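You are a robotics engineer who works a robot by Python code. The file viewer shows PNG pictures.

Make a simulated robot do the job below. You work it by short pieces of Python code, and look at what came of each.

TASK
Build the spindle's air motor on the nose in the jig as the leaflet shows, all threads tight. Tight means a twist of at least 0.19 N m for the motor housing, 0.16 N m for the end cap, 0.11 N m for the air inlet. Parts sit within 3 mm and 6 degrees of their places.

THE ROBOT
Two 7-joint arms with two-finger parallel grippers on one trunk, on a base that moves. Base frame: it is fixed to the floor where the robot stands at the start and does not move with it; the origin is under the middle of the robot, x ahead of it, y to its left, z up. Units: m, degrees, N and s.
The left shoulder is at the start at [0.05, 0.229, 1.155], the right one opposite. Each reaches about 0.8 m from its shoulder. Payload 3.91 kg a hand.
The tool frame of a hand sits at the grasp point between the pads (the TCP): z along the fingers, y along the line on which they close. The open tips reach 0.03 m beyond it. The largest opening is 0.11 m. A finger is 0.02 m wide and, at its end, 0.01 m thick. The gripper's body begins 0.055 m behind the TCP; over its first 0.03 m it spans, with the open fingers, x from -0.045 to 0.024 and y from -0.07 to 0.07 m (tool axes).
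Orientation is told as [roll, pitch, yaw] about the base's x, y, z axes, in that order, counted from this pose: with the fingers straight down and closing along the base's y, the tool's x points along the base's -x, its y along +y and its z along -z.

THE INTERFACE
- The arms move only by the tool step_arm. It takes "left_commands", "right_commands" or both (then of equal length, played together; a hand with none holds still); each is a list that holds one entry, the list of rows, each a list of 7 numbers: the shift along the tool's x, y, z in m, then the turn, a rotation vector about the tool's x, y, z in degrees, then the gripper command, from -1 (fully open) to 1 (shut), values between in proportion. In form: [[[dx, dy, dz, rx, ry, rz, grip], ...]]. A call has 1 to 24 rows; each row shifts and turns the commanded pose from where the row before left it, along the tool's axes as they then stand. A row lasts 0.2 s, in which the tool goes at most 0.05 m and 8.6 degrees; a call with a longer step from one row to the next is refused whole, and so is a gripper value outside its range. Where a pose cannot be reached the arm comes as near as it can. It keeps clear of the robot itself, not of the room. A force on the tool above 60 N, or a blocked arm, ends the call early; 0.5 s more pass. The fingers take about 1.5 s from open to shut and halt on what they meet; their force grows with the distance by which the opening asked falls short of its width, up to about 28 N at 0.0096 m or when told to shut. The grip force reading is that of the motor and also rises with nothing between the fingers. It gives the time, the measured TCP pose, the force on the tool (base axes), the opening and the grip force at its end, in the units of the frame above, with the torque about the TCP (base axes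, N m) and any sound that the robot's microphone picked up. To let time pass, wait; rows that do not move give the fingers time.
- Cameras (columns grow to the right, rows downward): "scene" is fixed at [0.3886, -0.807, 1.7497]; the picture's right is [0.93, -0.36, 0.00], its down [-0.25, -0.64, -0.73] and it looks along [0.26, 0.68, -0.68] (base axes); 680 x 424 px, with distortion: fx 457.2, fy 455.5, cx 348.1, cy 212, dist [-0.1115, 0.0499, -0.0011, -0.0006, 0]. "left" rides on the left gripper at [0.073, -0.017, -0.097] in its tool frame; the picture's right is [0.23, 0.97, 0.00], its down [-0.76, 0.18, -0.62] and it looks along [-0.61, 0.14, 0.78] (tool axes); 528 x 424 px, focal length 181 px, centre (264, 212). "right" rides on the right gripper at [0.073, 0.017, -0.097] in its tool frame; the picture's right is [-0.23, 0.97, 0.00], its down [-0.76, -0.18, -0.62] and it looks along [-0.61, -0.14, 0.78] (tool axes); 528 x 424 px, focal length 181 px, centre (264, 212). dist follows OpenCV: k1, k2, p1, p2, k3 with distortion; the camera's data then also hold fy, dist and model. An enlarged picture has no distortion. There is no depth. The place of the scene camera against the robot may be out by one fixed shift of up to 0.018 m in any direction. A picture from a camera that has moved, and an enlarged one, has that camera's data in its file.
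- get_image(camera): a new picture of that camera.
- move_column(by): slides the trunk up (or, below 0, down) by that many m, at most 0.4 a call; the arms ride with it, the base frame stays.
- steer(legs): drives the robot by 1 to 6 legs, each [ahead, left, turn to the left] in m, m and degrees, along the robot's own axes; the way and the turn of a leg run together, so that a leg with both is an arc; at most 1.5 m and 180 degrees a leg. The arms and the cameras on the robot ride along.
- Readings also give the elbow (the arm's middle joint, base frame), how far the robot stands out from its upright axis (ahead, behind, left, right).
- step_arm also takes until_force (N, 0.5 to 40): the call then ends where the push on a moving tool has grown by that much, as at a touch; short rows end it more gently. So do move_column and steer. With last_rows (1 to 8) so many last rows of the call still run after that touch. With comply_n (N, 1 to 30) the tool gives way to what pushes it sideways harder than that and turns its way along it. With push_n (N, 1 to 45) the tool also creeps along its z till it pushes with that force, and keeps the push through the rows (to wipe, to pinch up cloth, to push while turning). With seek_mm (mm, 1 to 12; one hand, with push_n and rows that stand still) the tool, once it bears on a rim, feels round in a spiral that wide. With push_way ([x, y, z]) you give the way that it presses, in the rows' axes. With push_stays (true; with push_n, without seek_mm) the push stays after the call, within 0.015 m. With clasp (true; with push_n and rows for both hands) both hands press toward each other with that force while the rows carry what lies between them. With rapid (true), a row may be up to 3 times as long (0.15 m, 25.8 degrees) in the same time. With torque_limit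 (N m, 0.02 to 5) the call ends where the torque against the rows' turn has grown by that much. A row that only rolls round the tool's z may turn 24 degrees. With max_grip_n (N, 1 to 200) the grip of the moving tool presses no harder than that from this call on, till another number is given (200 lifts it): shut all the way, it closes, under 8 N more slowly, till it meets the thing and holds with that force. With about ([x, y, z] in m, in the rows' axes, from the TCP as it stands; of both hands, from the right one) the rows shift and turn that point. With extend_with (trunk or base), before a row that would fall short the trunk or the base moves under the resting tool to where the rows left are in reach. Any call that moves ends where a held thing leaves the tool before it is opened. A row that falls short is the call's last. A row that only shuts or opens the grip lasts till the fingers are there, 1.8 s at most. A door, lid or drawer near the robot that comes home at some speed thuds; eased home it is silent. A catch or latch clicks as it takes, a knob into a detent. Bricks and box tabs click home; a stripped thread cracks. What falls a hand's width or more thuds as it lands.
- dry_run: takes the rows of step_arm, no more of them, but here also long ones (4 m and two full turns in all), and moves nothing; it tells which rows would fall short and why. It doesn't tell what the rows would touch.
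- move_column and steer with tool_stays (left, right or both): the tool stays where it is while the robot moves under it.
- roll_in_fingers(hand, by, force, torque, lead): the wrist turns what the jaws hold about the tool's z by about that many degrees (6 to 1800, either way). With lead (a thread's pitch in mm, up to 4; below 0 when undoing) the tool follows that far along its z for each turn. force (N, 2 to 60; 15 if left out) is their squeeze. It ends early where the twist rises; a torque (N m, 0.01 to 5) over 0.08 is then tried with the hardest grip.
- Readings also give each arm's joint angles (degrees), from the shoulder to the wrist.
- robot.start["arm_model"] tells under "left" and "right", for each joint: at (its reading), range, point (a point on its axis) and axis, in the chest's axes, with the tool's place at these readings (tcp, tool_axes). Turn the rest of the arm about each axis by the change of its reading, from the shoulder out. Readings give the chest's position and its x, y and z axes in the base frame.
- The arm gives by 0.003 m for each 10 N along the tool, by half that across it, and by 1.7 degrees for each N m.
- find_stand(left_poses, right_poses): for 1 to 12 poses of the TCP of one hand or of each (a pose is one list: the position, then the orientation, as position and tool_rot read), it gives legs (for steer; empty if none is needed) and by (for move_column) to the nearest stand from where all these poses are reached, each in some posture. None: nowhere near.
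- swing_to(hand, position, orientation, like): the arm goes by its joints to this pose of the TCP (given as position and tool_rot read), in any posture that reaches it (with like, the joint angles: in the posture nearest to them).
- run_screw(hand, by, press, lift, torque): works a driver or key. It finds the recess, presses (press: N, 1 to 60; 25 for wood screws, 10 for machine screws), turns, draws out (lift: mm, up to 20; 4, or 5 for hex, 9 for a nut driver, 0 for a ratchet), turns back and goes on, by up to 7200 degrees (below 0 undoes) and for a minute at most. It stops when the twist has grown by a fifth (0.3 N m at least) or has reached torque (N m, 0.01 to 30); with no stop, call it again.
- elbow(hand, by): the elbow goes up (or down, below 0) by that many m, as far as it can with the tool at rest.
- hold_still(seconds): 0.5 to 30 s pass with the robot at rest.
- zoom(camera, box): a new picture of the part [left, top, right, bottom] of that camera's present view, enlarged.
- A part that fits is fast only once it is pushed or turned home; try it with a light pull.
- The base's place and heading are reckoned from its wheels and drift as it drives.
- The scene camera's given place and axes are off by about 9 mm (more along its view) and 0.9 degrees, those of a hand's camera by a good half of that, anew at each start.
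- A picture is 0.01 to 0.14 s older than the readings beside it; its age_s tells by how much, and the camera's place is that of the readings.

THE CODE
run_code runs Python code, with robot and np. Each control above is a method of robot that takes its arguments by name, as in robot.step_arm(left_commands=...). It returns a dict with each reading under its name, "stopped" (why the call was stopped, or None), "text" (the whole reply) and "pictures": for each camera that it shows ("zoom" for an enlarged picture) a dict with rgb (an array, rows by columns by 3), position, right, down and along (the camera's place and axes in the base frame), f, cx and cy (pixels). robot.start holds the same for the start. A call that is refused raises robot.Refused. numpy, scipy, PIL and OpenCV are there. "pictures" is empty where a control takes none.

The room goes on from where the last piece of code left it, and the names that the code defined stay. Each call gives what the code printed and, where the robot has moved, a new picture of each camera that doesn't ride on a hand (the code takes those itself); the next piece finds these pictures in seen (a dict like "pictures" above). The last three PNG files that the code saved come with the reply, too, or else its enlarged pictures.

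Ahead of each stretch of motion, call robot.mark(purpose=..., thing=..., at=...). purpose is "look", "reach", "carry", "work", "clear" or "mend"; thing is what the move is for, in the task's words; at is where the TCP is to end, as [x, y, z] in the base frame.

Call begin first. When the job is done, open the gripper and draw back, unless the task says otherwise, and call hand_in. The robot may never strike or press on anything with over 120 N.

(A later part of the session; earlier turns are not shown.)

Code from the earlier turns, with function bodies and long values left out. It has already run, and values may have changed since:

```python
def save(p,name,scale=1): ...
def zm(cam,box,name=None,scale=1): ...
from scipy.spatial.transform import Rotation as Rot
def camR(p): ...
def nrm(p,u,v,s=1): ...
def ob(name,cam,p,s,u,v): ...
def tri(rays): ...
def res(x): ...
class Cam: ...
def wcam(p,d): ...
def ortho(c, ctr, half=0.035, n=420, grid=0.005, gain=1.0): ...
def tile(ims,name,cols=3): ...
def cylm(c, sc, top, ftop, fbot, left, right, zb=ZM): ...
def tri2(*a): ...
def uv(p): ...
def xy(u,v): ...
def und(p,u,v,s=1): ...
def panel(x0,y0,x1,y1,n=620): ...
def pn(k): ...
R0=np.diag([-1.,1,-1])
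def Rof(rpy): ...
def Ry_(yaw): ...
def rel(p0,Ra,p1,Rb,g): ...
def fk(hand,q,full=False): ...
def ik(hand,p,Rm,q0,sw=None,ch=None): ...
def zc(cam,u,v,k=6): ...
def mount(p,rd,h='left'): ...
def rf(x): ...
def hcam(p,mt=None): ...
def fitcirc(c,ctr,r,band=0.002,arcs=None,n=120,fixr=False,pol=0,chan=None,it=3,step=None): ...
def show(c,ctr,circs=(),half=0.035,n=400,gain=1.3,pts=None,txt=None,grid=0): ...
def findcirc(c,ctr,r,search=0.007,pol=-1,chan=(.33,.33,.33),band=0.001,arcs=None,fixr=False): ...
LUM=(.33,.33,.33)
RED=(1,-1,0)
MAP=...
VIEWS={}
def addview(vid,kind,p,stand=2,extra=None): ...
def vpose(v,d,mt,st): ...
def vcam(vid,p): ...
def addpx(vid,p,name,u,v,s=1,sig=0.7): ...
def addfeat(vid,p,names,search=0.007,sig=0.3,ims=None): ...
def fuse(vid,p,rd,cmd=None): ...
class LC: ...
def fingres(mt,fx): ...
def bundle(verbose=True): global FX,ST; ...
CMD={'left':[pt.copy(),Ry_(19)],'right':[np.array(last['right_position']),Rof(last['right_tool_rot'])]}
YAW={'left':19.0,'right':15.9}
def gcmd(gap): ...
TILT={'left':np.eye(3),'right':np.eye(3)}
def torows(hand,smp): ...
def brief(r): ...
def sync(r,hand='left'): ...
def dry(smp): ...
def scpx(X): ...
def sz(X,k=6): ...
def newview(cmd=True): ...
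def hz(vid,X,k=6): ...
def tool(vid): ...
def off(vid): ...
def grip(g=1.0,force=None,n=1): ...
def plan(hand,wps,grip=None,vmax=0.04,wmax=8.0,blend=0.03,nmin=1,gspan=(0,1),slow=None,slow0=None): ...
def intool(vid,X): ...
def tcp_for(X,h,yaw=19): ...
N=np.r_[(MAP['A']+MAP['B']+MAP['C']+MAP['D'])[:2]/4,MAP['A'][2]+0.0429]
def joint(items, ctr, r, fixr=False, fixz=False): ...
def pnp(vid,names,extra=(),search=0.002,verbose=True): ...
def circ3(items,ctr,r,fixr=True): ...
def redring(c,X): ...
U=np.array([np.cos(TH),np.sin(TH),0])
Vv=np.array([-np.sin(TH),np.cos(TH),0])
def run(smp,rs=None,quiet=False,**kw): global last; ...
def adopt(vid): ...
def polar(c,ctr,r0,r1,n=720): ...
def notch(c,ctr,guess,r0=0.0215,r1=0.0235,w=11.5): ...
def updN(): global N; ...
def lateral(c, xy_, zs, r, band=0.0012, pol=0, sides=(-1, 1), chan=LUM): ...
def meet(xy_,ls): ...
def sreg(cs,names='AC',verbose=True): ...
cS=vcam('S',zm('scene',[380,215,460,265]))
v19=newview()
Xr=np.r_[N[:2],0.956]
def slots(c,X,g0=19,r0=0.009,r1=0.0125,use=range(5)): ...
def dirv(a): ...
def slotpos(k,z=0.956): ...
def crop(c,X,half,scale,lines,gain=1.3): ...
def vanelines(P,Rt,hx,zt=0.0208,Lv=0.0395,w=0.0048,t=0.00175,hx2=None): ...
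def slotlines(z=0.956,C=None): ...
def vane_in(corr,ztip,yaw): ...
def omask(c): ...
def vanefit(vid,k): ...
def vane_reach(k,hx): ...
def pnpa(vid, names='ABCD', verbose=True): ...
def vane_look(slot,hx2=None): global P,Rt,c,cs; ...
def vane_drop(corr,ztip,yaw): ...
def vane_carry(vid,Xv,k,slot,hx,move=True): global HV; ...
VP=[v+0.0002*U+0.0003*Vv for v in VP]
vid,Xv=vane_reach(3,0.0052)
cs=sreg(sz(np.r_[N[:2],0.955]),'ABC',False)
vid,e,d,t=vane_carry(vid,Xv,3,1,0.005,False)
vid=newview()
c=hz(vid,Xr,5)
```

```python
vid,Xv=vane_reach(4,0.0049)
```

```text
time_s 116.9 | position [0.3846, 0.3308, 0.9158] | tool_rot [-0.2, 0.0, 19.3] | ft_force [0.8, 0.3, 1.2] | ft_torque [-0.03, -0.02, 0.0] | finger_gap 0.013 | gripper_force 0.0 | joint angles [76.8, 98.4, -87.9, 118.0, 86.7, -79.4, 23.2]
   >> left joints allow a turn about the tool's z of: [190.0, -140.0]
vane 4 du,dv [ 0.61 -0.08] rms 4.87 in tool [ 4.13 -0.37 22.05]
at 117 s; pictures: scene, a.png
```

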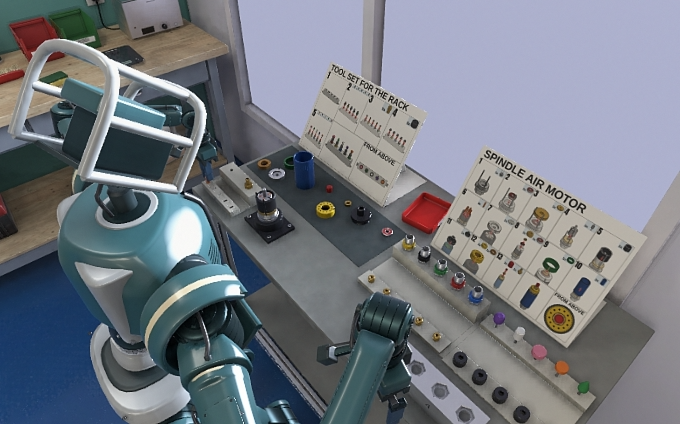

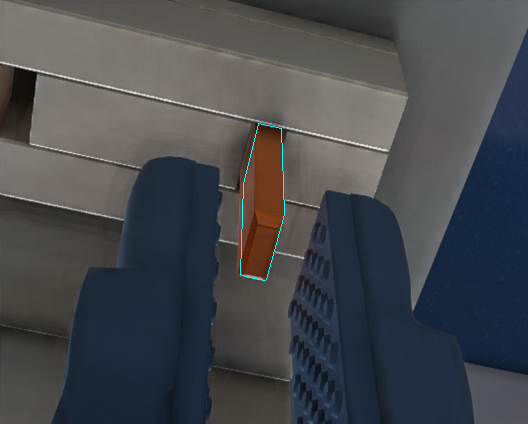

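```python
vid,e,d,t=vane_carry(vid,Xv,4,4,0.0041,False)
```

```text
adopt [-0.26  0.27  0.35] rot [-0.12  0.01 19.21]
time_s 118.1 | position [0.3846, 0.3307, 0.9159] | tool_rot [-0.2, 0.0, 19.3] | ft_force [0.5, 0.2, 0.0] | mean force [0.21, 0.33, -0.14] | ft_torque [0.05, 0.03, 0.03] | finger_gap 0.0027 | gripper_force 27.8 | joint angles [76.8, 98.4, -87.9, 118.0, 86.7, -79.4, 23.2]
   >> left joints allow a turn about the tool's z of: [190.0, -140.0]
dry: every row is in reach
time_s 121.6 | position [0.5255, 0.0883, 1.0202] | tool_rot [-0.1, 0.0, -52.6] | ft_force [0.0, -0.4, 0.1] | ft_torque [-0.01, 0.0, -0.02] | finger_gap 0.0027 | gripper_force 27.8 | joint angles [86.4, 50.6, -76.7, 121.3, 93.6, -100.1, 2.2]
   >> left joints allow a turn about the tool's z of: [170.0, -170.0]
bolts ABD L34 d [ 0.48  0.06  0.34 -0.39 -0.51  1.97] res [ 0.1 -0.1  0.2  0.7 -0.2 -0.4]
slots {0: 19.38, 1: 18.88, 2: 20.62, 3: 21.62, 4: 26.88} {0: 12.12, 1: 23.62, 2: 21.62, 3: 21.0, 4: 21.12}
radial 0.35 tang 0.18 height 3.53 yaw [ -0.02  -0.05 -52.48]
adopt [ 1.26 -0.3   0.04] rot [ -0.02  -0.05 -52.48]
at 122 s; pictures: scene, a.png
```

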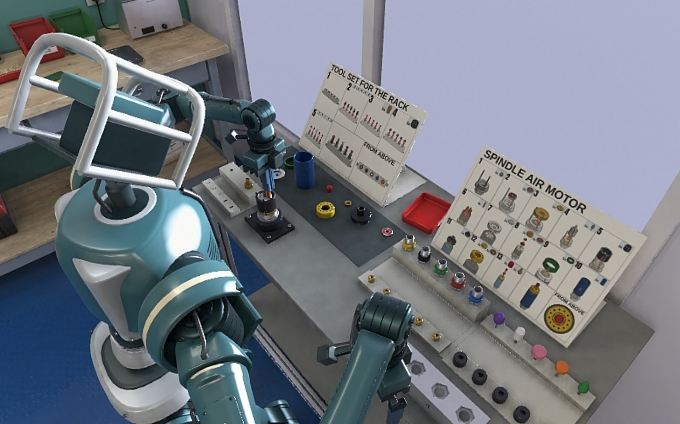

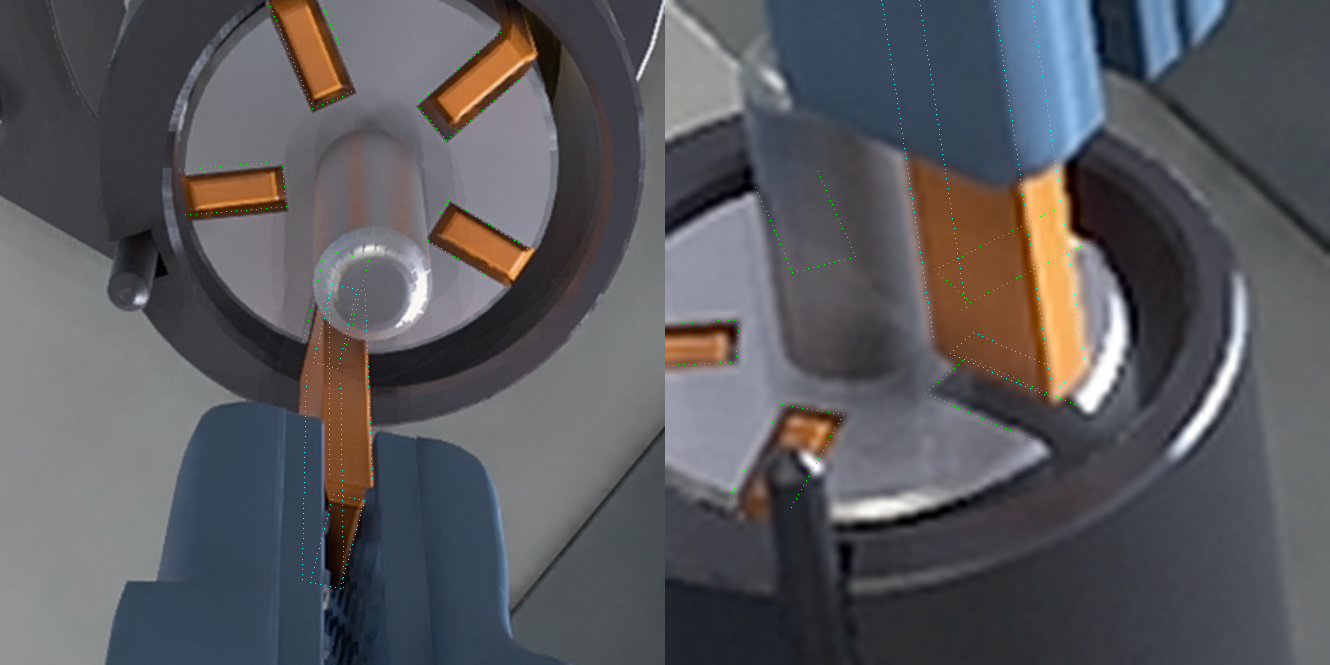

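```python
r=vane_drop(-0.0004*d-0.00005*t,0.9605,YAW['left'])
if not r['stopped']:
    rp=MAP['rp'];p=CMD['left'][0].copy();y0=YAW['left']
    robot.mark(purpose='reach',thing='rear plate',at=[float(rp[0]),float(rp[1]),0.883])
    sm=plan('left',[(p[0],p[1],1.04,y0),(rp[0],rp[1],1.01,-73.6),(rp[0],rp[1],0.915,-73.6)],grip=gcmd(0.059),gspan=(0.3,1),blend=0.025,slow=(0.02,0.018))
    run(sm);vid=newview();ims=[]
    c=hz(vid,rp,4.5);addfeat(vid,hz(vid,MAP['muf'],4).p,['muf'],0.003,ims=ims);save(VIEWS[vid]['p'],'c.png',1.2)
    cs=sreg(sz(np.r_[N[:2],0.955]),'ABC',False)
    tile([show(c,rp,[(rp,0.0255),(rp,0.0162)],half=0.03,n=600,grid=0.005),crop(cs,Xr+[0,0,0.004],60,5,[])],'a.png')
```

```text
time_s 124.1 | position [0.5238, 0.089, 0.9921] | tool_rot [-0.1, 0.0, -52.6] | ft_force [-0.2, 1.0, 0.7] | ft_torque [0.01, -0.03, -0.01] | finger_gap 0.0027 | gripper_force 27.8 | joint angles [83.0, 51.3, -78.6, 121.9, 89.5, -97.3, 1.7]
   >> left joints allow a turn about the tool's z of: [170.0, -170.0]
time_s 127.9 | position [0.5898, 0.3049, 0.9145] | tool_rot [0.0, 0.2, -73.3] | ft_force [0.5, -0.1, 0.2] | ft_torque [-0.01, 0.02, -0.01] | finger_gap 0.0589 | gripper_force 0.0 | joint angles [75.5, 59.2, -78.5, 85.6, 82.5, -88.6, -63.8]
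   >> left joints allow a turn about the tool's z of: [100.0, -230.0]
at 128 s; pictures: scene, b.png, c.png, a.png
```

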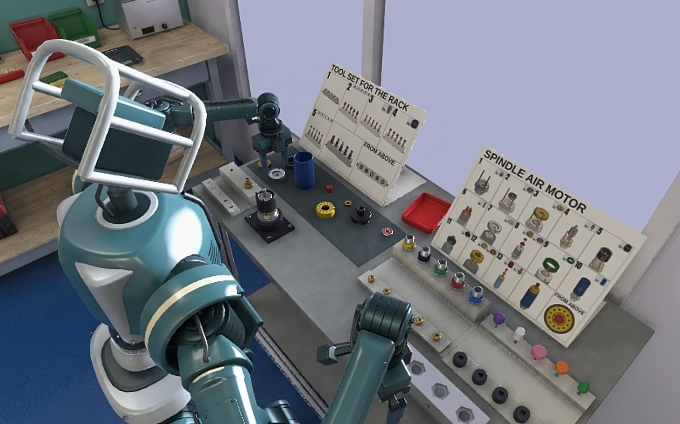

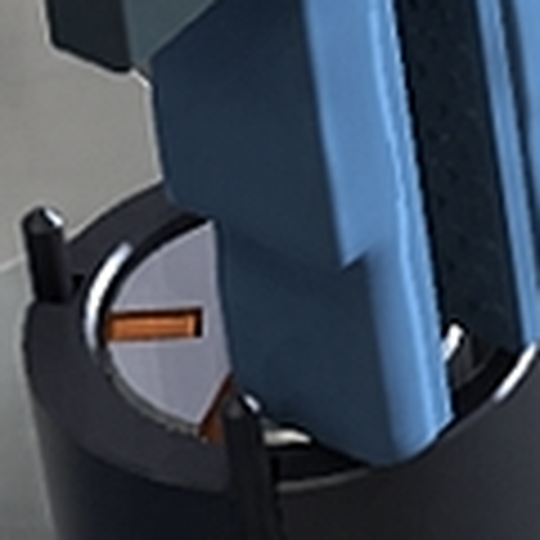

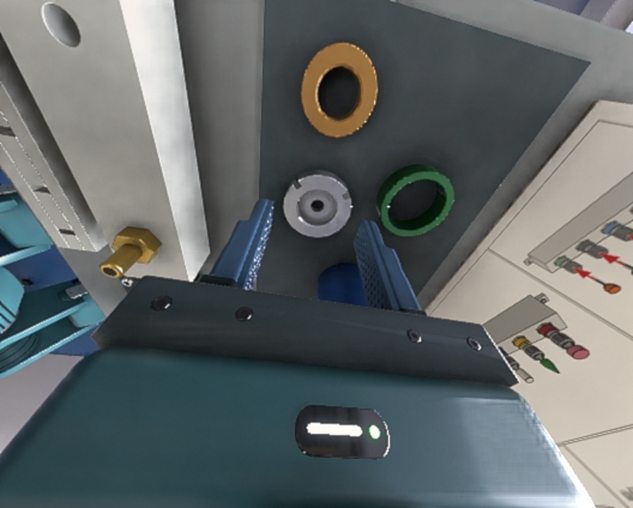

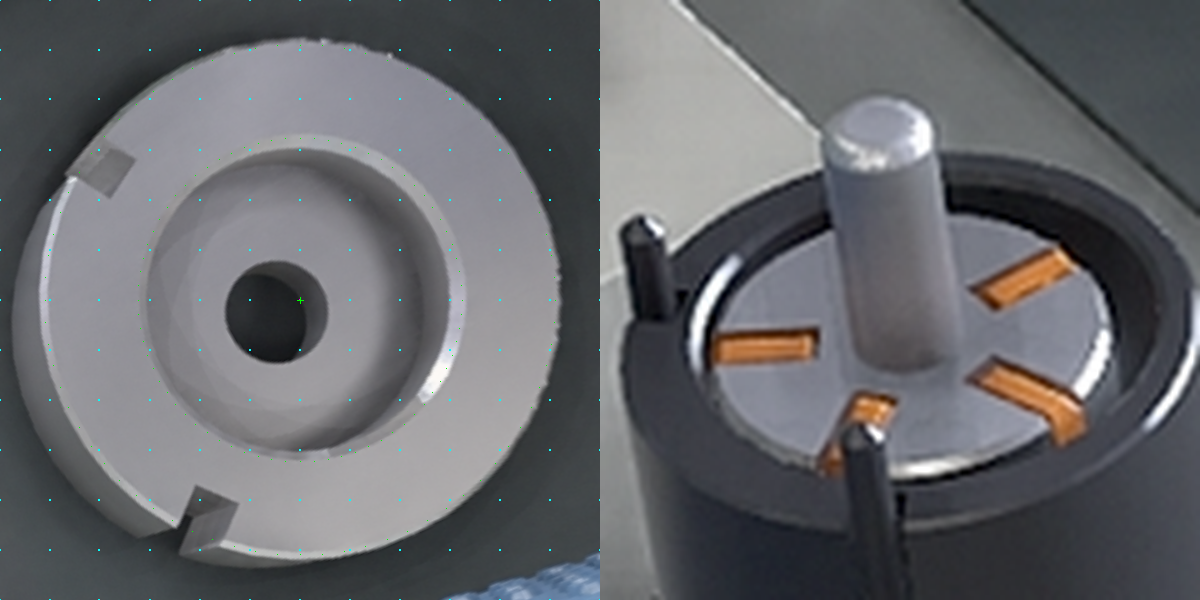

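```python
adopt(vid);X=rp+[0.0003,-0.0003,0]
run(plan('left',[(X[0],X[1],0.905,-73.6),(X[0],X[1],0.8835,-73.6)],vmax=0.02),quiet=True)
r=grip(1.0)
vid=newview();c=hz(vid,X,4);P,Rt=tool(vid);Xc=np.r_[P[:2],P[2]-(0.8835-rp[2])];print(P,off(vid),rp[2])
ctr,rr,e,E=findcirc(c,Xc,0.0162,0.002,0,LUM,band=0.0004);HR=intool(vid,ctr);print(HR,rr)
show(c,Xc,[(Xc,0.0255),(ctr,rr)],half=0.03,n=600,grid=0.005).save('a.png')
```

```text
adopt [-0.98  0.29 -0.62] rot [  0.02   0.14 -73.43]
time_s 129.9 | position [0.5912, 0.3042, 0.8846] | tool_rot [0.1, 0.2, -73.3] | ft_force [-0.2, 0.2, -0.5] | mean force [-0.12, -0.1, 0.28] | ft_torque [-0.02, 0.01, 0.01] | finger_gap 0.0506 | gripper_force 27.7 | joint angles [73.8, 58.4, -81.3, 84.1, 81.8, -84.0, -63.9]
   >> left joints allow a turn about the tool's z of: [100.0, -240.0]
[0.5916 0.3046 0.8837] [-0.0001  0.0003  0.0002] 0.8621848121768435
[ 0.0001 -0.0002  0.0213] 0.016117140919086854
at 130 s; pictures: scene, a.png
```

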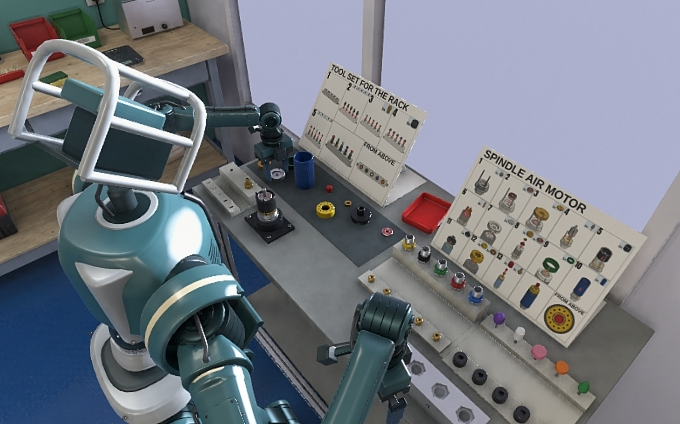

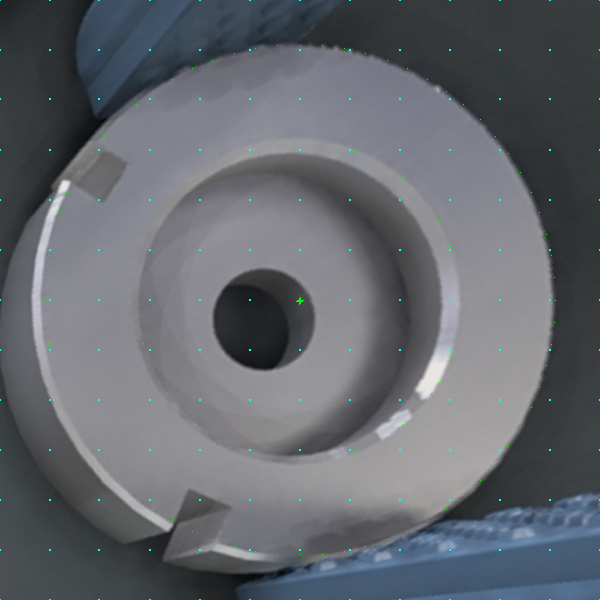

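```python
HR=np.array([0.0002,-0.0001,0.0213]);p=CMD['left'][0].copy();T=tcp_for(np.r_[N[:2],0.9835+0.012],HR,18.8)-[0.0009,-0.0002,0]
sm=plan('left',[(p[0],p[1],0.96,-73.6),(p[0],p[1],1.03,-58),(T[0],T[1],1.06,12),(*T,18.8)],blend=0.025,slow=(0.01,0.012));print(len(sm))
robot.mark(purpose='carry',thing='rear plate',at=[float(T[0]),float(T[1]),0.989])
run(sm)
vid=newview();pnpa(vid);P,Rt=tool(vid);print(P,off(vid),Rot.from_matrix(Rt@R0).as_euler('xyz',degrees=True))
cs=sreg(sz(np.r_[N[:2],0.955]),'ABC',False);Xc=np.r_[N[:2],P[2]-0.0213];c=hz(vid,Xc,4)
ctr,rr,e,E1=findcirc(c,Xc,0.0162,0.002,0,LUM,band=0.0004);print('hand',ctr-N,rr)
print('scene plate',lateral(cs,N,np.linspace(Xc[2]-0.010,Xc[2]-0.002,12),0.0259,band=0.003,sides=(1,)))
print('scene cyl',lateral(cs,N,np.linspace(0.925,0.95,12),0.0259,band=0.002))
pins=[np.r_[MAP[k][:2],Xc[2]] for k in('p1t','p2t')]
tile([show(cc,Xc,[(Xc,0.0255),(Xc,0.0162)]+[(q,0.0018) for q in pins],half=0.03,n=660,gain=1.3,grid=0.005) for cc in (c,cs)],'a.png')
crop(cs,Xc-[0,0,0.02],80,4,[]).save('b.png')
```

```text
17
time_s 133.7 | position [0.5132, 0.104, 1.0161] | tool_rot [0.1, -0.1, 18.6] | ft_force [-0.6, 0.6, -0.9] | ft_torque [0.0, 0.03, 0.0] | finger_gap 0.0506 | gripper_force 27.6 | joint angles [85.5, 54.1, -75.3, 123.1, 93.8, -100.8, 71.6]
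   >> left joints allow a turn about the tool's z of: [240.0, -100.0]
bolts ABC L37 d [ 0.56 -0.14  0.21  0.   -0.35 -0.58] res [ 0.2  0.3 -0.3  0.1  0.1 -0.4]
[0.5145 0.1035 1.0165] [ 0.      0.0003 -0.0003] [ 0.071  -0.046  18.6512]
hand [-0.0007  0.0006  0.0887] 0.016104165968290046
scene plate (array([-0.9898,  0.1421]), np.float64(0.0008200000000000082), np.float64(0.0))
scene cyl (array([-0.9898,  0.1421]), np.float64(-0.00040000000000000105), np.float64(0.025820000000000006))
at 134 s; pictures: scene, a.png, b.png
```

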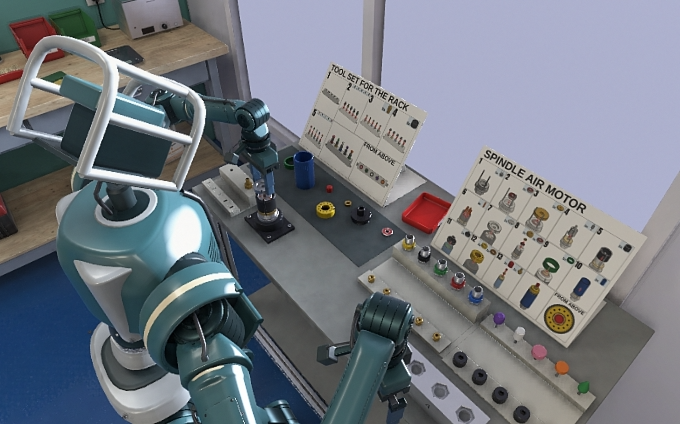

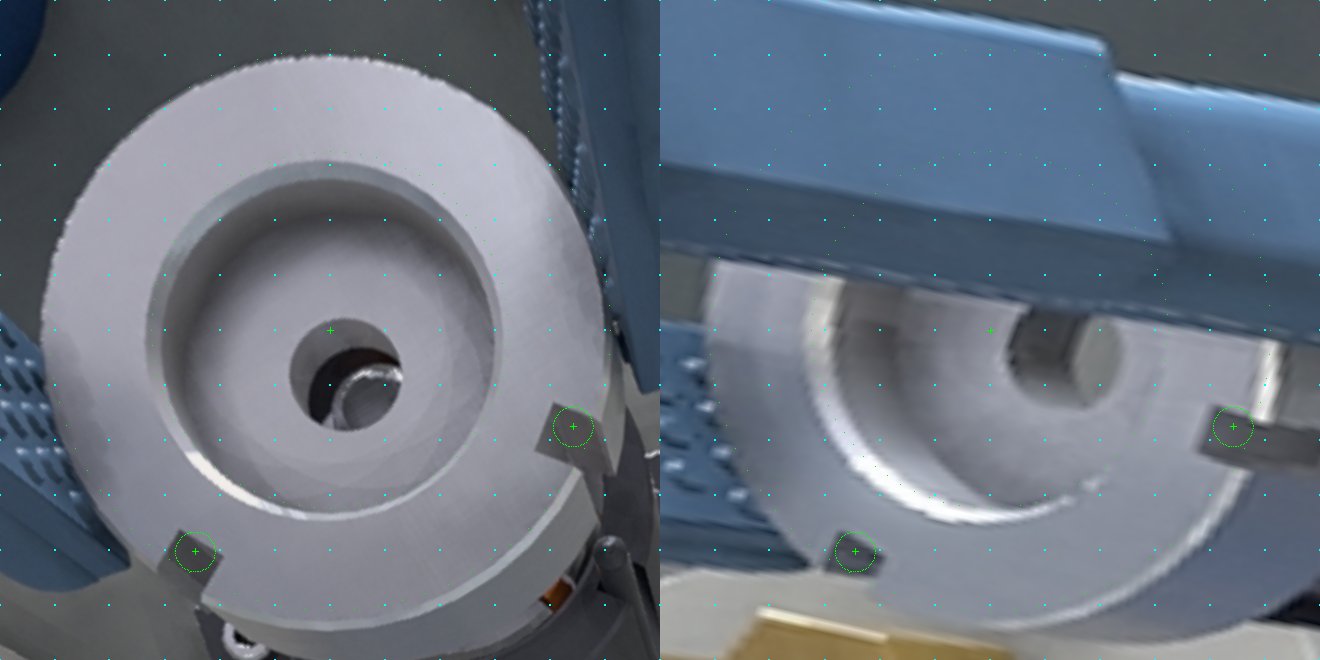

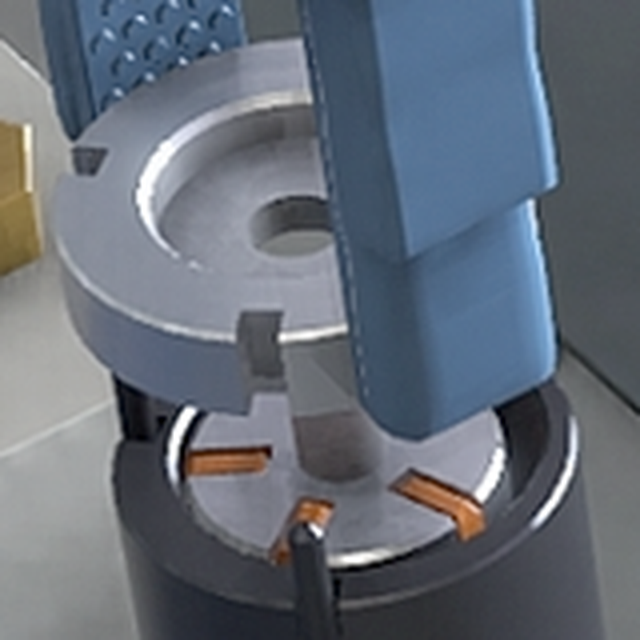

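```python
adopt(vid);p=CMD['left'][0]+[0.00085,-0.0006,0]
zs=[0.0005,0.001,0.003,0.005,0.007,0.010,0.014,0.017,0.019,0.021,0.024,0.026,0.028,0.030]
r=run([(p-[0,0,z],18.75,1.0) for z in zs],until_force=5)
vid=newview(False);pnpa(vid);P=tool(vid)[0];print(P,'plate bottom',P[2]-0.0333);c=hz(vid,np.r_[N[:2],0.96],3.4);save(c.p,'a.png',1.4)
cs=sreg(sz(np.r_[N[:2],0.955]),'ABC',False);crop(cs,np.r_[N[:2],0.96],80,4,[]).save('b.png')
```

```text
adopt [ 0.05  0.3  -0.33] rot [ 0.07 -0.05 18.65]
time_s 137.4 | position [0.5156, 0.1037, 0.9904] | tool_rot [0.1, 0.0, 18.6] | ft_force [-0.2, 1.1, 0.1] | ft_torque [0.01, 0.04, -0.01] | finger_gap 0.0506 | gripper_force 28.0 | joint angles [82.2, 54.3, -77.1, 123.4, 89.8, -98.1, 71.1]
   >> left joints allow a turn about the tool's z of: [240.0, -100.0]
   >> stopped in row 14 (left hand): the force on the tool changed by as much as was asked; the commanded pose now lies on the row's line, as far along as the tool got
bolts ABC L38 d [ 0.4  -0.17 -0.4  -0.23 -0.15  0.04] res [-0.1  0.  -0.1  0.2  0.1 -0.2]
[0.5162 0.103  0.9893] plate bottom 0.9560100002419476
at 137 s; pictures: scene, a.png, b.png
```

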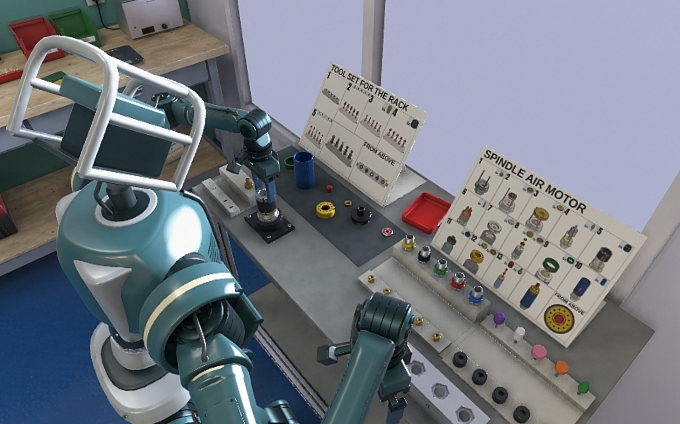

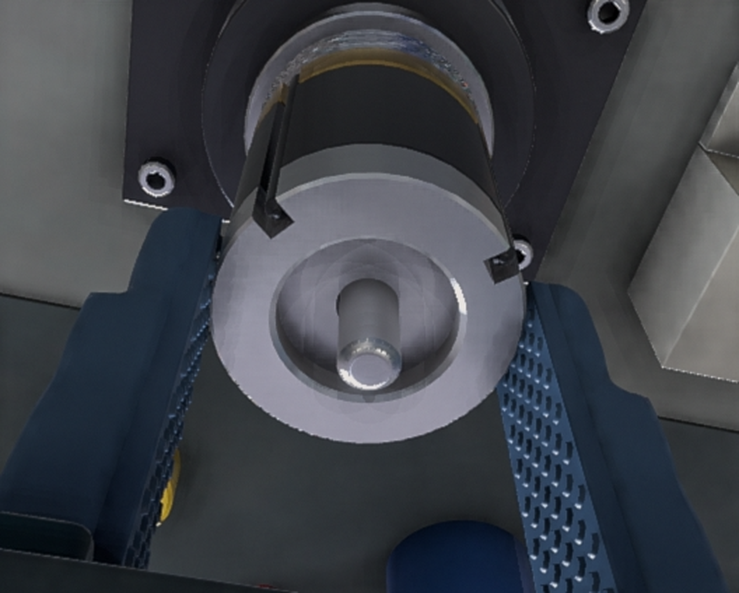

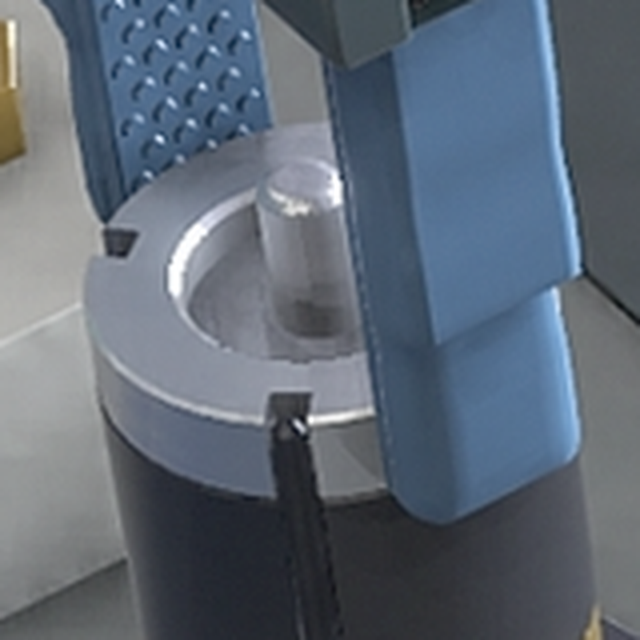

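```python
adopt(vid)
c19=vcam(v19,VIEWS[v19]['p']);cS=vcam('S',cS.p)
yt=tri2((c19,582,243,1.3),(cS,251,184,1));print('yellow part top',yt,uv(yt))
b2=MAP['b2'];print(b2)
def lean(phi): return Rot.from_rotvec([0,-np.radians(phi),0]).as_matrix()
def torows(hand,smp):
    p,Rm=CMD[hand];rows=[]
    for s in smp:
        Rb=(lean(s[3]) if len(s)>3 else TILT[hand])@Ry_(s[1]);rows.append([float(x) for x in rel(p,Rm,s[0],Rb,s[2])]);p,Rm=s[0],Rb
    return rows
def withlean(sm,a,b,i0,i1):
    return [(s[0],s[1],s[2],a+(b-a)*float(np.clip((i-i0+1)/(i1-i0+1),0,1))) for i,s in enumerate(sm)]
p=CMD['left'][0].copy()
for phi in (7,9,11):
    Rl=lean(phi)@Ry_(0);T=b2-[0,0,0.0045]-Rl@[0,0,0.0304]
    sm=withlean(plan('left',[(p[0],p[1],1.035,18.7),(T[0]-0.02,T[1],0.98,0),(*T,0)],blend=0.03),0,phi,3,7);print(phi,len(sm),T);dry(sm)
    print(ik('left',T,Rl,np.array([80,0,-85,30,80,-85,30.]),-5)[:2])
```

```text
adopt [ 0.63 -0.67 -1.09] rot [ 0.1  -0.01 18.58]
yellow part top [ 0.8182 -0.1517  0.9327] [ 0.2041 -0.337 ]
[ 0.8087 -0.0502  0.8593]
7 13 [ 0.805  -0.0502  0.885 ]
dry: every row is in reach
(array([ 80.9448,  -8.7664, -88.7372,  32.5249,  79.8588, -77.5811,  25.9691]), np.float64(3.969690516698643e-08))
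9 13 [ 0.8039 -0.0502  0.8849]
dry: every row is in reach
(array([ 80.6896,  -6.0746, -88.8544,  38.2096,  78.1688, -76.1724,  29.2386]), np.float64(3.116197883546275e-08))
11 13 [ 0.8029 -0.0502  0.8847]
dry: every row is in reach
(array([ 80.4248,  -3.8429, -88.9791,  42.9586,  76.3996, -74.776 ,  32.0889]), np.float64(7.14747576143971e-08))
at 137 s; pictures: scene
```

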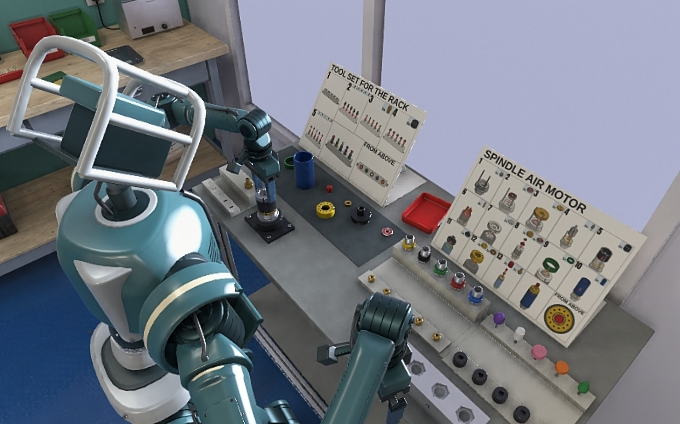

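```python
_run=run
def run(smp,**kw):
    while smp:
        a,smp=smp[:24],smp[24:]
        r=_run(a,**kw)
        if len(a[-1])>3 and not r['stopped']:
            TILT['left']=lean(a[-1][3]);CMD['left'][1]=TILT['left']@Ry_(YAW['left'])
        if r['stopped']: break
    return r
robot.mark(purpose='clear',thing='rear plate',at=[float(p[0]),float(p[1]),1.035])
run([(p,YAW['left'],gcmd(0.058))]*2,quiet=True)
PH=6;Rl=lean(PH)@Ry_(0);T=b2+[0,0,0.016]-Rl@[0,0,0.0304]
robot.mark(purpose='reach',thing='rear bearing',at=[float(T[0]),float(T[1]),0.885])
sm=withlean(plan('left',[(p[0],p[1],1.04,18.7),(T[0]-0.008,T[1],0.985,0),(*T,0)],grip=gcmd(0.04),gspan=(0.3,1),blend=0.03,slow=(0.015,0.016)),0,PH,3,7)
run(sm);vid=newview();c=hz(vid,b2,6);P,Rt=tool(vid)
ctr,rr,e,E=findcirc(c,b2,0.0121,0.003,-1,RED);print(ctr,rr,off(vid))
addfeat(vid,c.p,['b2'],0.003);save(VIEWS[vid]['p'],'a.png',1.3)
```

```text
time_s 141.3 | position [0.8062, -0.0506, 0.906] | tool_rot [0.1, -6.1, -0.1] | ft_force [0.1, -0.2, -0.7] | ft_torque [0.01, 0.04, 0.01] | finger_gap 0.0398 | gripper_force 0.1 | joint angles [81.0, -9.6, -82.9, 31.2, 75.3, -81.5, 24.7]
   >> left joints allow a turn about the tool's z of: [190.0, -150.0]
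[ 0.8083 -0.0498  0.8593] 0.012082108354296505 [ 0.0002 -0.0001  0.0002]
at 141 s; pictures: scene, a.png
```

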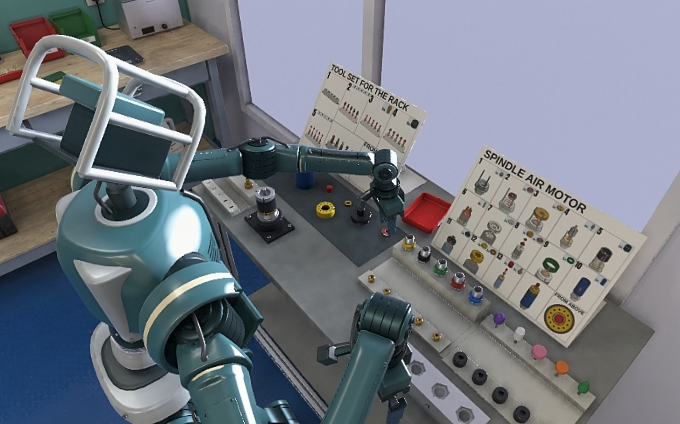

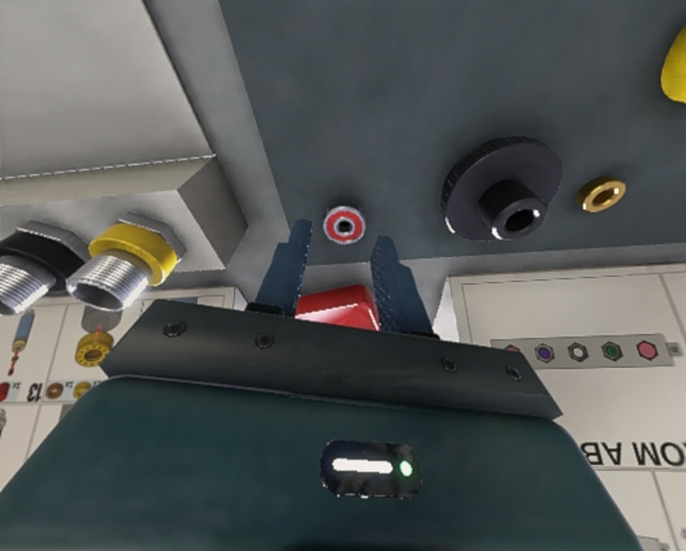

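```python
cEC=hz(vid,[0.762,0.031,0.88],4);vEC=vid;addfeat(vid,hz(vid,MAP['collar']).p,['collar'],0.003)
adopt(vid);T=ctr-[0,0,0.0046]-Rl@[0,0,0.0304]
run(plan('left',[(T[0],T[1],T[2]+0.012,0),(*T,0)],vmax=0.02),quiet=True);r=grip(1.0)
vid=newview();c=hz(vid,ctr,6);P,Rt=tool(vid)
cb,rr,e,E=findcirc(c,P+Rt@[0,0,0.0304]+[0,0,0.0046],0.0121,0.002,-1,RED);HB=intool(vid,cb);print(HB,rr,circ3([(c,E)],cb,0.0121))
p=CMD['left'][0].copy();T=np.r_[N[:2],0.980+0.003+0.0085]-Rl@HB-[0.0005,0,0]
sm=plan('left',[(p[0]-0.005,p[1],0.97,0),(p[0]-0.10,p[1]+0.05,1.04,0),(T[0],T[1],1.06,0),(*T,0)],blend=0.03,slow=(0.01,0.012));print(len(sm),T)
robot.mark(purpose='carry',thing='rear bearing',at=[float(T[0]),float(T[1]),1.0])
run(sm)
vid=newview();pnpa(vid);P,Rt=tool(vid);print(P,off(vid),Rot.from_matrix(Rt@R0).as_euler('xyz',degrees=True))
cs=sreg(sz(np.r_[N[:2],0.955]),'ABC',False);c=hz(vid,P+Rt@HB-[0,0,0.01],5)
cb,rr,e,E=findcirc(c,P+Rt@HB,0.0121,0.002,-1,RED);print('hand',cb-N,rr,circ3([(c,E)],cb,0.0121))
tile([crop(c,cb-[0,0,0.01],200,1.6,[]),crop(cs,cb-[0,0,0.015],80,4,[])],'a.png')
```

```text
adopt [ 0.19 -0.1   0.16] rot [ 0.14 -6.01 -0.07]
time_s 142.8 | position [0.8051, -0.0482, 0.8853] | tool_rot [-0.3, -5.9, -0.1] | ft_force [0.3, 0.2, 0.2] | mean force [-0.43, 0.05, 0.1] | ft_torque [0.02, 0.0, 0.04] | finger_gap 0.0287 | gripper_force 27.9 | joint angles [78.9, -10.2, -82.8, 29.1, 74.6, -79.4, 23.3]
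   >> left joints allow a turn about the tool's z of: [190.0, -150.0]
[-0.0007 -0.0002  0.0259] 0.012129584658162364 (array([ 0.8083, -0.0488,  0.8599]), array([0.0465, 0.0449]), np.float64(12.1), np.float64(4.182474257543624))
15 [0.5113 0.103  1.0171]
time_s 146.1 | position [0.51, 0.1041, 1.0175] | tool_rot [-0.3, -5.9, -0.1] | ft_force [0.3, -0.1, -0.4] | ft_torque [-0.01, -0.04, 0.0] | finger_gap 0.0285 | gripper_force 27.9 | joint angles [85.0, 57.4, -74.3, 128.1, 90.3, -97.1, 53.9]
   >> left joints allow a turn about the tool's z of: [220.0, -110.0]
bolts ABCD L41 d [-0.04 -0.27  0.86 -0.19 -0.05 -0.64] res [ 0.4 -0.1 -0.1  0.4 -0.5 -0.4  0.1  0.1]
[0.5106 0.1034 1.0182] [-0.0007  0.0003  0.0011] [-0.1422 -5.9187 -0.0366]
hand [-0.0012  0.0003  0.0861] 0.01215928326567033 (array([0.5137, 0.103 , 0.9931]), array([-0.011 , -0.1613]), np.float64(12.1), np.float64(7.947533746815166))
at 146 s; pictures: scene, a.png
```

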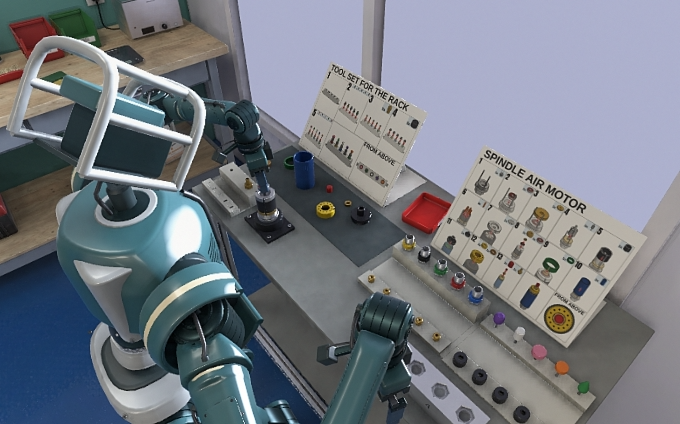

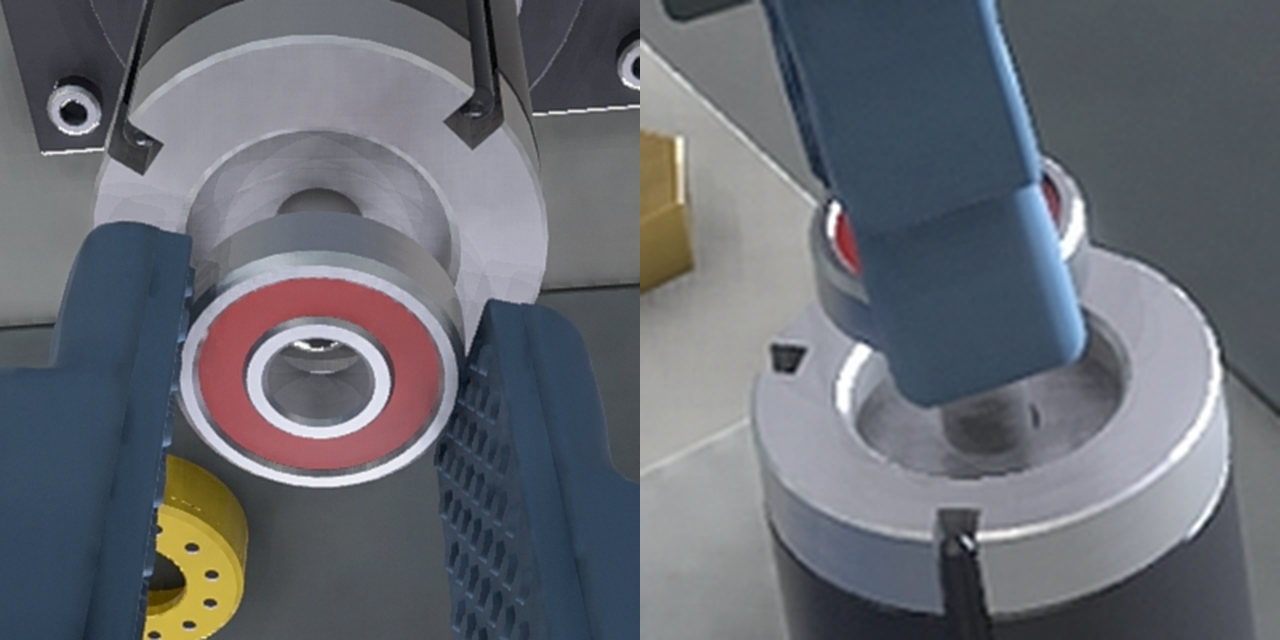

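```python
print('scene bearing',lateral(cs,N,np.linspace(0.9865,0.991,8),0.015,band=0.0025))
print('scene shaft',lateral(cs,N,np.linspace(0.961,0.965,8),0.005,band=0.0015))
print('scene plate',lateral(cs,N,np.linspace(0.958,0.966,8),0.0259,band=0.0015))
print('hand shaft',lateral(c,N,np.linspace(0.9605,0.962,4),0.005,band=0.001))
cp_,rr,e,E=findcirc(c,np.r_[N[:2],0.968],0.0162,0.0015,0,LUM,band=0.0004,arcs=[(105,255)],fixr=True);print('pocket',cp_-N)
cq,rr,e,E=findcirc(cs,np.r_[N[:2],0.968],0.0162,0.0015,0,LUM,band=0.0005,arcs=[(150,360)],fixr=True);print('pocket scene',cq-N)
tile([show(c,np.r_[N[:2],0.968],[(np.r_[N[:2],0.968],0.0162),(np.r_[N[:2],0.960],0.005)],half=0.028,n=560),show(cs,np.r_[N[:2],0.968],[(np.r_[N[:2],0.968],0.0162),(np.r_[N[:2],0.960],0.005),(cb,0.0121)],half=0.04,n=560)],'a.png')
```

```text
scene bearing (array([-0.9898,  0.1421]), np.float64(0.0010600000000000028), np.float64(0.014920000000000006))
scene shaft (array([-0.9898,  0.1421]), np.float64(-0.0004200000000000011), np.float64(0.005300000000000005))
scene plate (array([-0.9898,  0.1421]), np.float64(-0.00038000000000000186), np.float64(0.025980000000000003))
hand shaft (array([-0.1802,  0.9836]), np.float64(1.0000000000000026e-05), np.float64(0.005570000000000004))
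pocket [0.0012 0.0001 0.0616]
pocket scene [0.0004 0.0002 0.0616]
at 146 s; pictures: a.png
```

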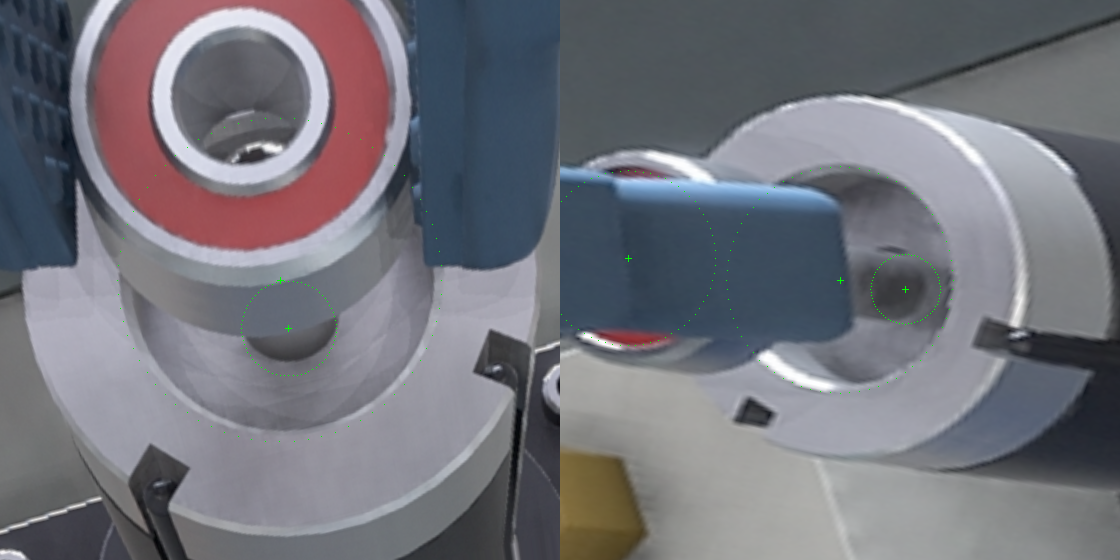

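```python
adopt(vid);p=CMD['left'][0]+[0.00135,-0.0003,0]
zs=[0.0005,0.001,0.003,0.005,0.007,0.009,0.012,0.014,0.016,0.0175,0.0175]
r=run([(p-[0,0,z],0,1.0) for z in zs],until_force=4)
vid=newview(False);pnpa(vid);P,Rt=tool(vid);c=hz(vid,P+Rt@HB,5.5);E=redring(c,P+Rt@HB);print(P,circ3([(c,E)],P+Rt@HB,0.0121),N)
cs=sreg(sz(np.r_[N[:2],0.955]),'ABC',False);tile([crop(c,P+Rt@HB,200,1.4,[]),crop(cs,np.r_[N[:2],0.968],70,4,[])],'a.png')
```

```text
adopt [-0.68  0.32  1.05] rot [-0.14 -5.92 -0.04]
time_s 148.5 | position [0.5125, 0.1027, 1.0013] | tool_rot [-0.2, -5.9, -0.1] | ft_force [0.3, -0.8, 2.6] | ft_torque [0.04, 0.01, -0.01] | finger_gap 0.0285 | gripper_force 27.7 | joint angles [82.9, 57.4, -75.5, 128.2, 87.5, -95.4, 53.7]
   >> left joints allow a turn about the tool's z of: [220.0, -110.0]
bolts ABCD L42 d [ 0.14 -0.11 -0.64 -0.27  0.23  0.2 ] res [-0.  -0.1  0.3  0.5 -0.4 -0.4  0.1 -0.1]
[0.5124 0.1027 1.0004] (array([0.5157, 0.1024, 0.9748]), array([0.5092, 0.2545]), np.float64(12.1), np.float64(26.277071173069583)) [0.5152 0.1029 0.9064]
at 149 s; pictures: scene, a.png
```

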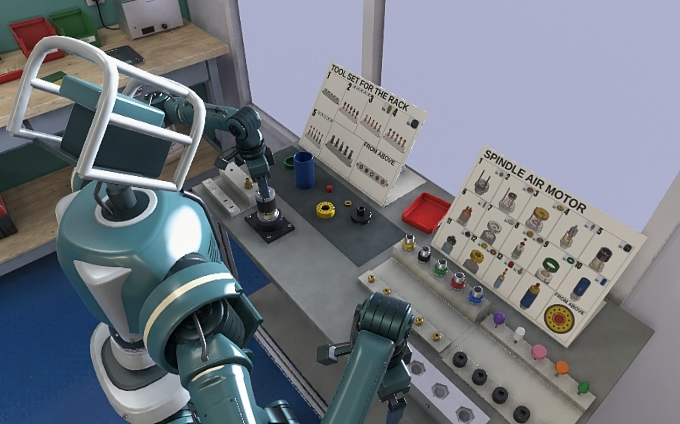

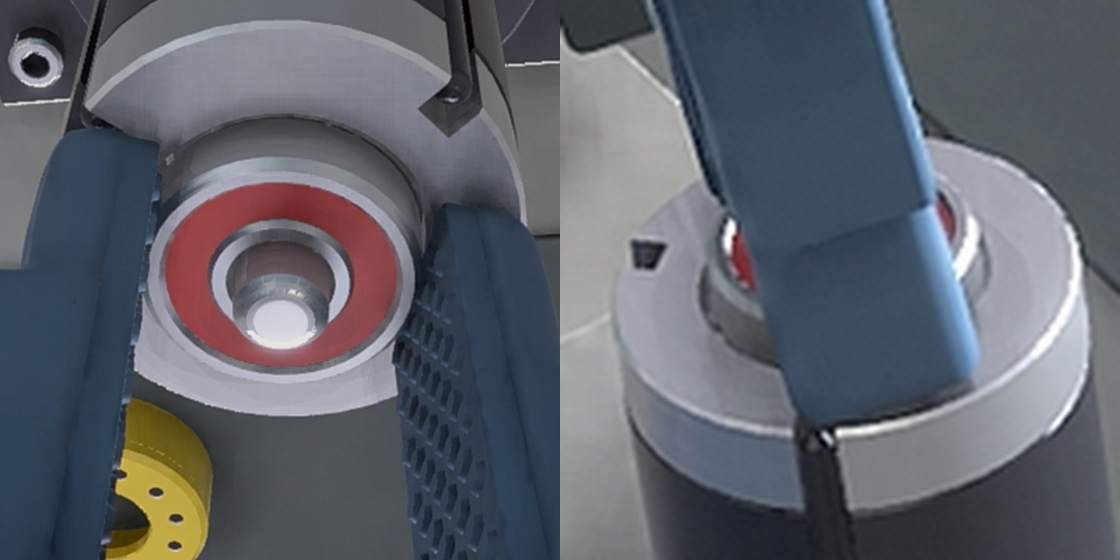

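```python
adopt(vid);p=CMD['left'][0].copy()
run([(p,0,gcmd(0.035))]*2)
vid=newview(False);pnpa(vid);c=hz(vid,np.r_[N[:2],0.97],5.5);E=redring(c,np.r_[N[:2],0.97]);print(circ3([(c,E)],np.r_[N[:2],0.97],0.0121),N)
cs=sreg(sz(np.r_[N[:2],0.955]),'ABC',False);tile([crop(c,np.r_[N[:2],0.97],200,1.4,[]),crop(cs,np.r_[N[:2],0.968],70,4,[])],'a.png')
```

```text
adopt [ 0.38 -0.4  -0.28] rot [-0.14 -5.87 -0.07]
time_s 149.3 | position [0.5124, 0.1025, 1.0013] | tool_rot [-0.2, -5.9, -0.1] | ft_force [0.7, 0.0, 2.2] | mean force [0.0, -0.09, 2.77] | ft_torque [0.04, 0.02, -0.01] | finger_gap 0.0354 | gripper_force 0.0 | joint angles [82.9, 57.4, -75.6, 128.2, 87.5, -95.4, 53.8]
   >> left joints allow a turn about the tool's z of: [220.0, -110.0]
bolts ABCD L43 d [ 0.13 -0.05 -0.61 -0.13  0.1   0.23] res [-0.1 -0.2  0.3  0.3 -0.3 -0.2  0.1  0. ]
(array([0.5152, 0.1029, 0.9713]), array([0.3472, 0.3383]), np.float64(12.1), np.float64(339.60066656145193)) [0.5152 0.1029 0.9064]
at 149 s; pictures: scene, a.png
```

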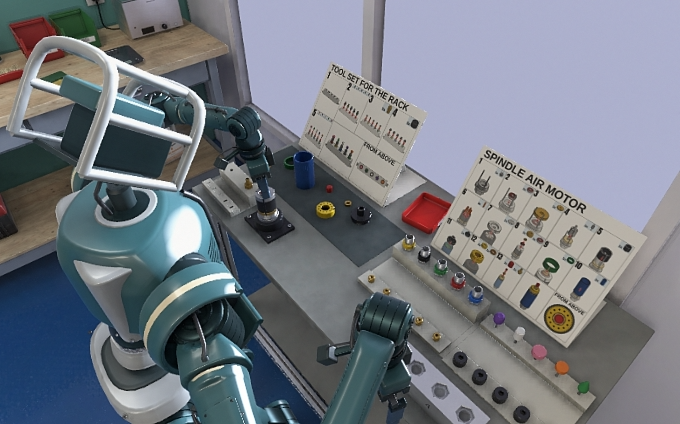

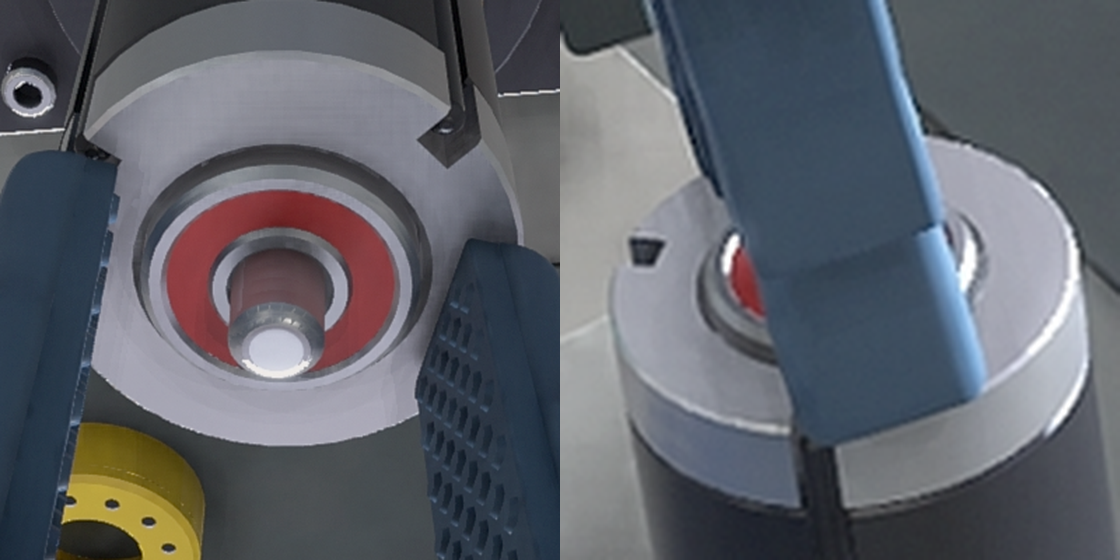

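```python
co=MAP['collar'];p=CMD['left'][0].copy();print(co)
robot.mark(purpose='reach',thing='collar',at=[float(co[0]),float(co[1]),0.883])
sm=withlean(plan('left',[(p[0],p[1],1.04,0),(co[0],co[1],0.99,19),(co[0],co[1],0.908,19)],grip=gcmd(0.029),gspan=(0.3,1),blend=0.03,slow=(0.015,0.016)),PH,0,2,6)
run(sm);vid=newview();c=hz(vid,co,6);P,Rt=tool(vid)
ctr,rr,e,E=findcirc(c,co,0.0063,0.003,0,LUM,band=0.0004);print(ctr,rr,off(vid))
cs=sreg(sz(np.r_[N[:2],0.955]),'ABC',False)
tile([show(c,co,[(ctr,rr),(ctr,0.0095),(ctr-[0,0,0.008],0.01)],half=0.016,n=560,grid=0.005),crop(cs,np.r_[N[:2],0.968],70,4,[])],'a.png')
cq,rr,e,E=findcirc(cs,np.r_[N[:2],0.971],0.0121,0.002,-1,RED);print('bearing',cq-N,rr)
print('scene shaft',lateral(cs,N,np.linspace(0.9735,0.977,8),0.005,band=0.001))
```

```text
[0.7514 0.0984 0.859 ]
time_s 152.1 | position [0.7513, 0.0984, 0.9072] | tool_rot [0.1, 0.0, 19.0] | ft_force [-0.2, 0.9, -0.4] | ft_torque [0.0, -0.02, -0.02] | finger_gap 0.0293 | gripper_force 0.1 | joint angles [80.1, 16.7, -82.4, 54.8, 79.5, -88.4, 40.5]
   >> left joints allow a turn about the tool's z of: [210.0, -130.0]
[0.7518 0.0986 0.859 ] 0.006081270916885288 [ 0.0001  0.0006 -0.0007]
bearing [ 0.0001 -0.0004  0.0646] 0.012107447860837292
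scene shaft (array([-0.9898,  0.1421]), np.float64(-9.000000000000024e-05), np.float64(0.004870000000000003))
at 152 s; pictures: scene, a.png
```

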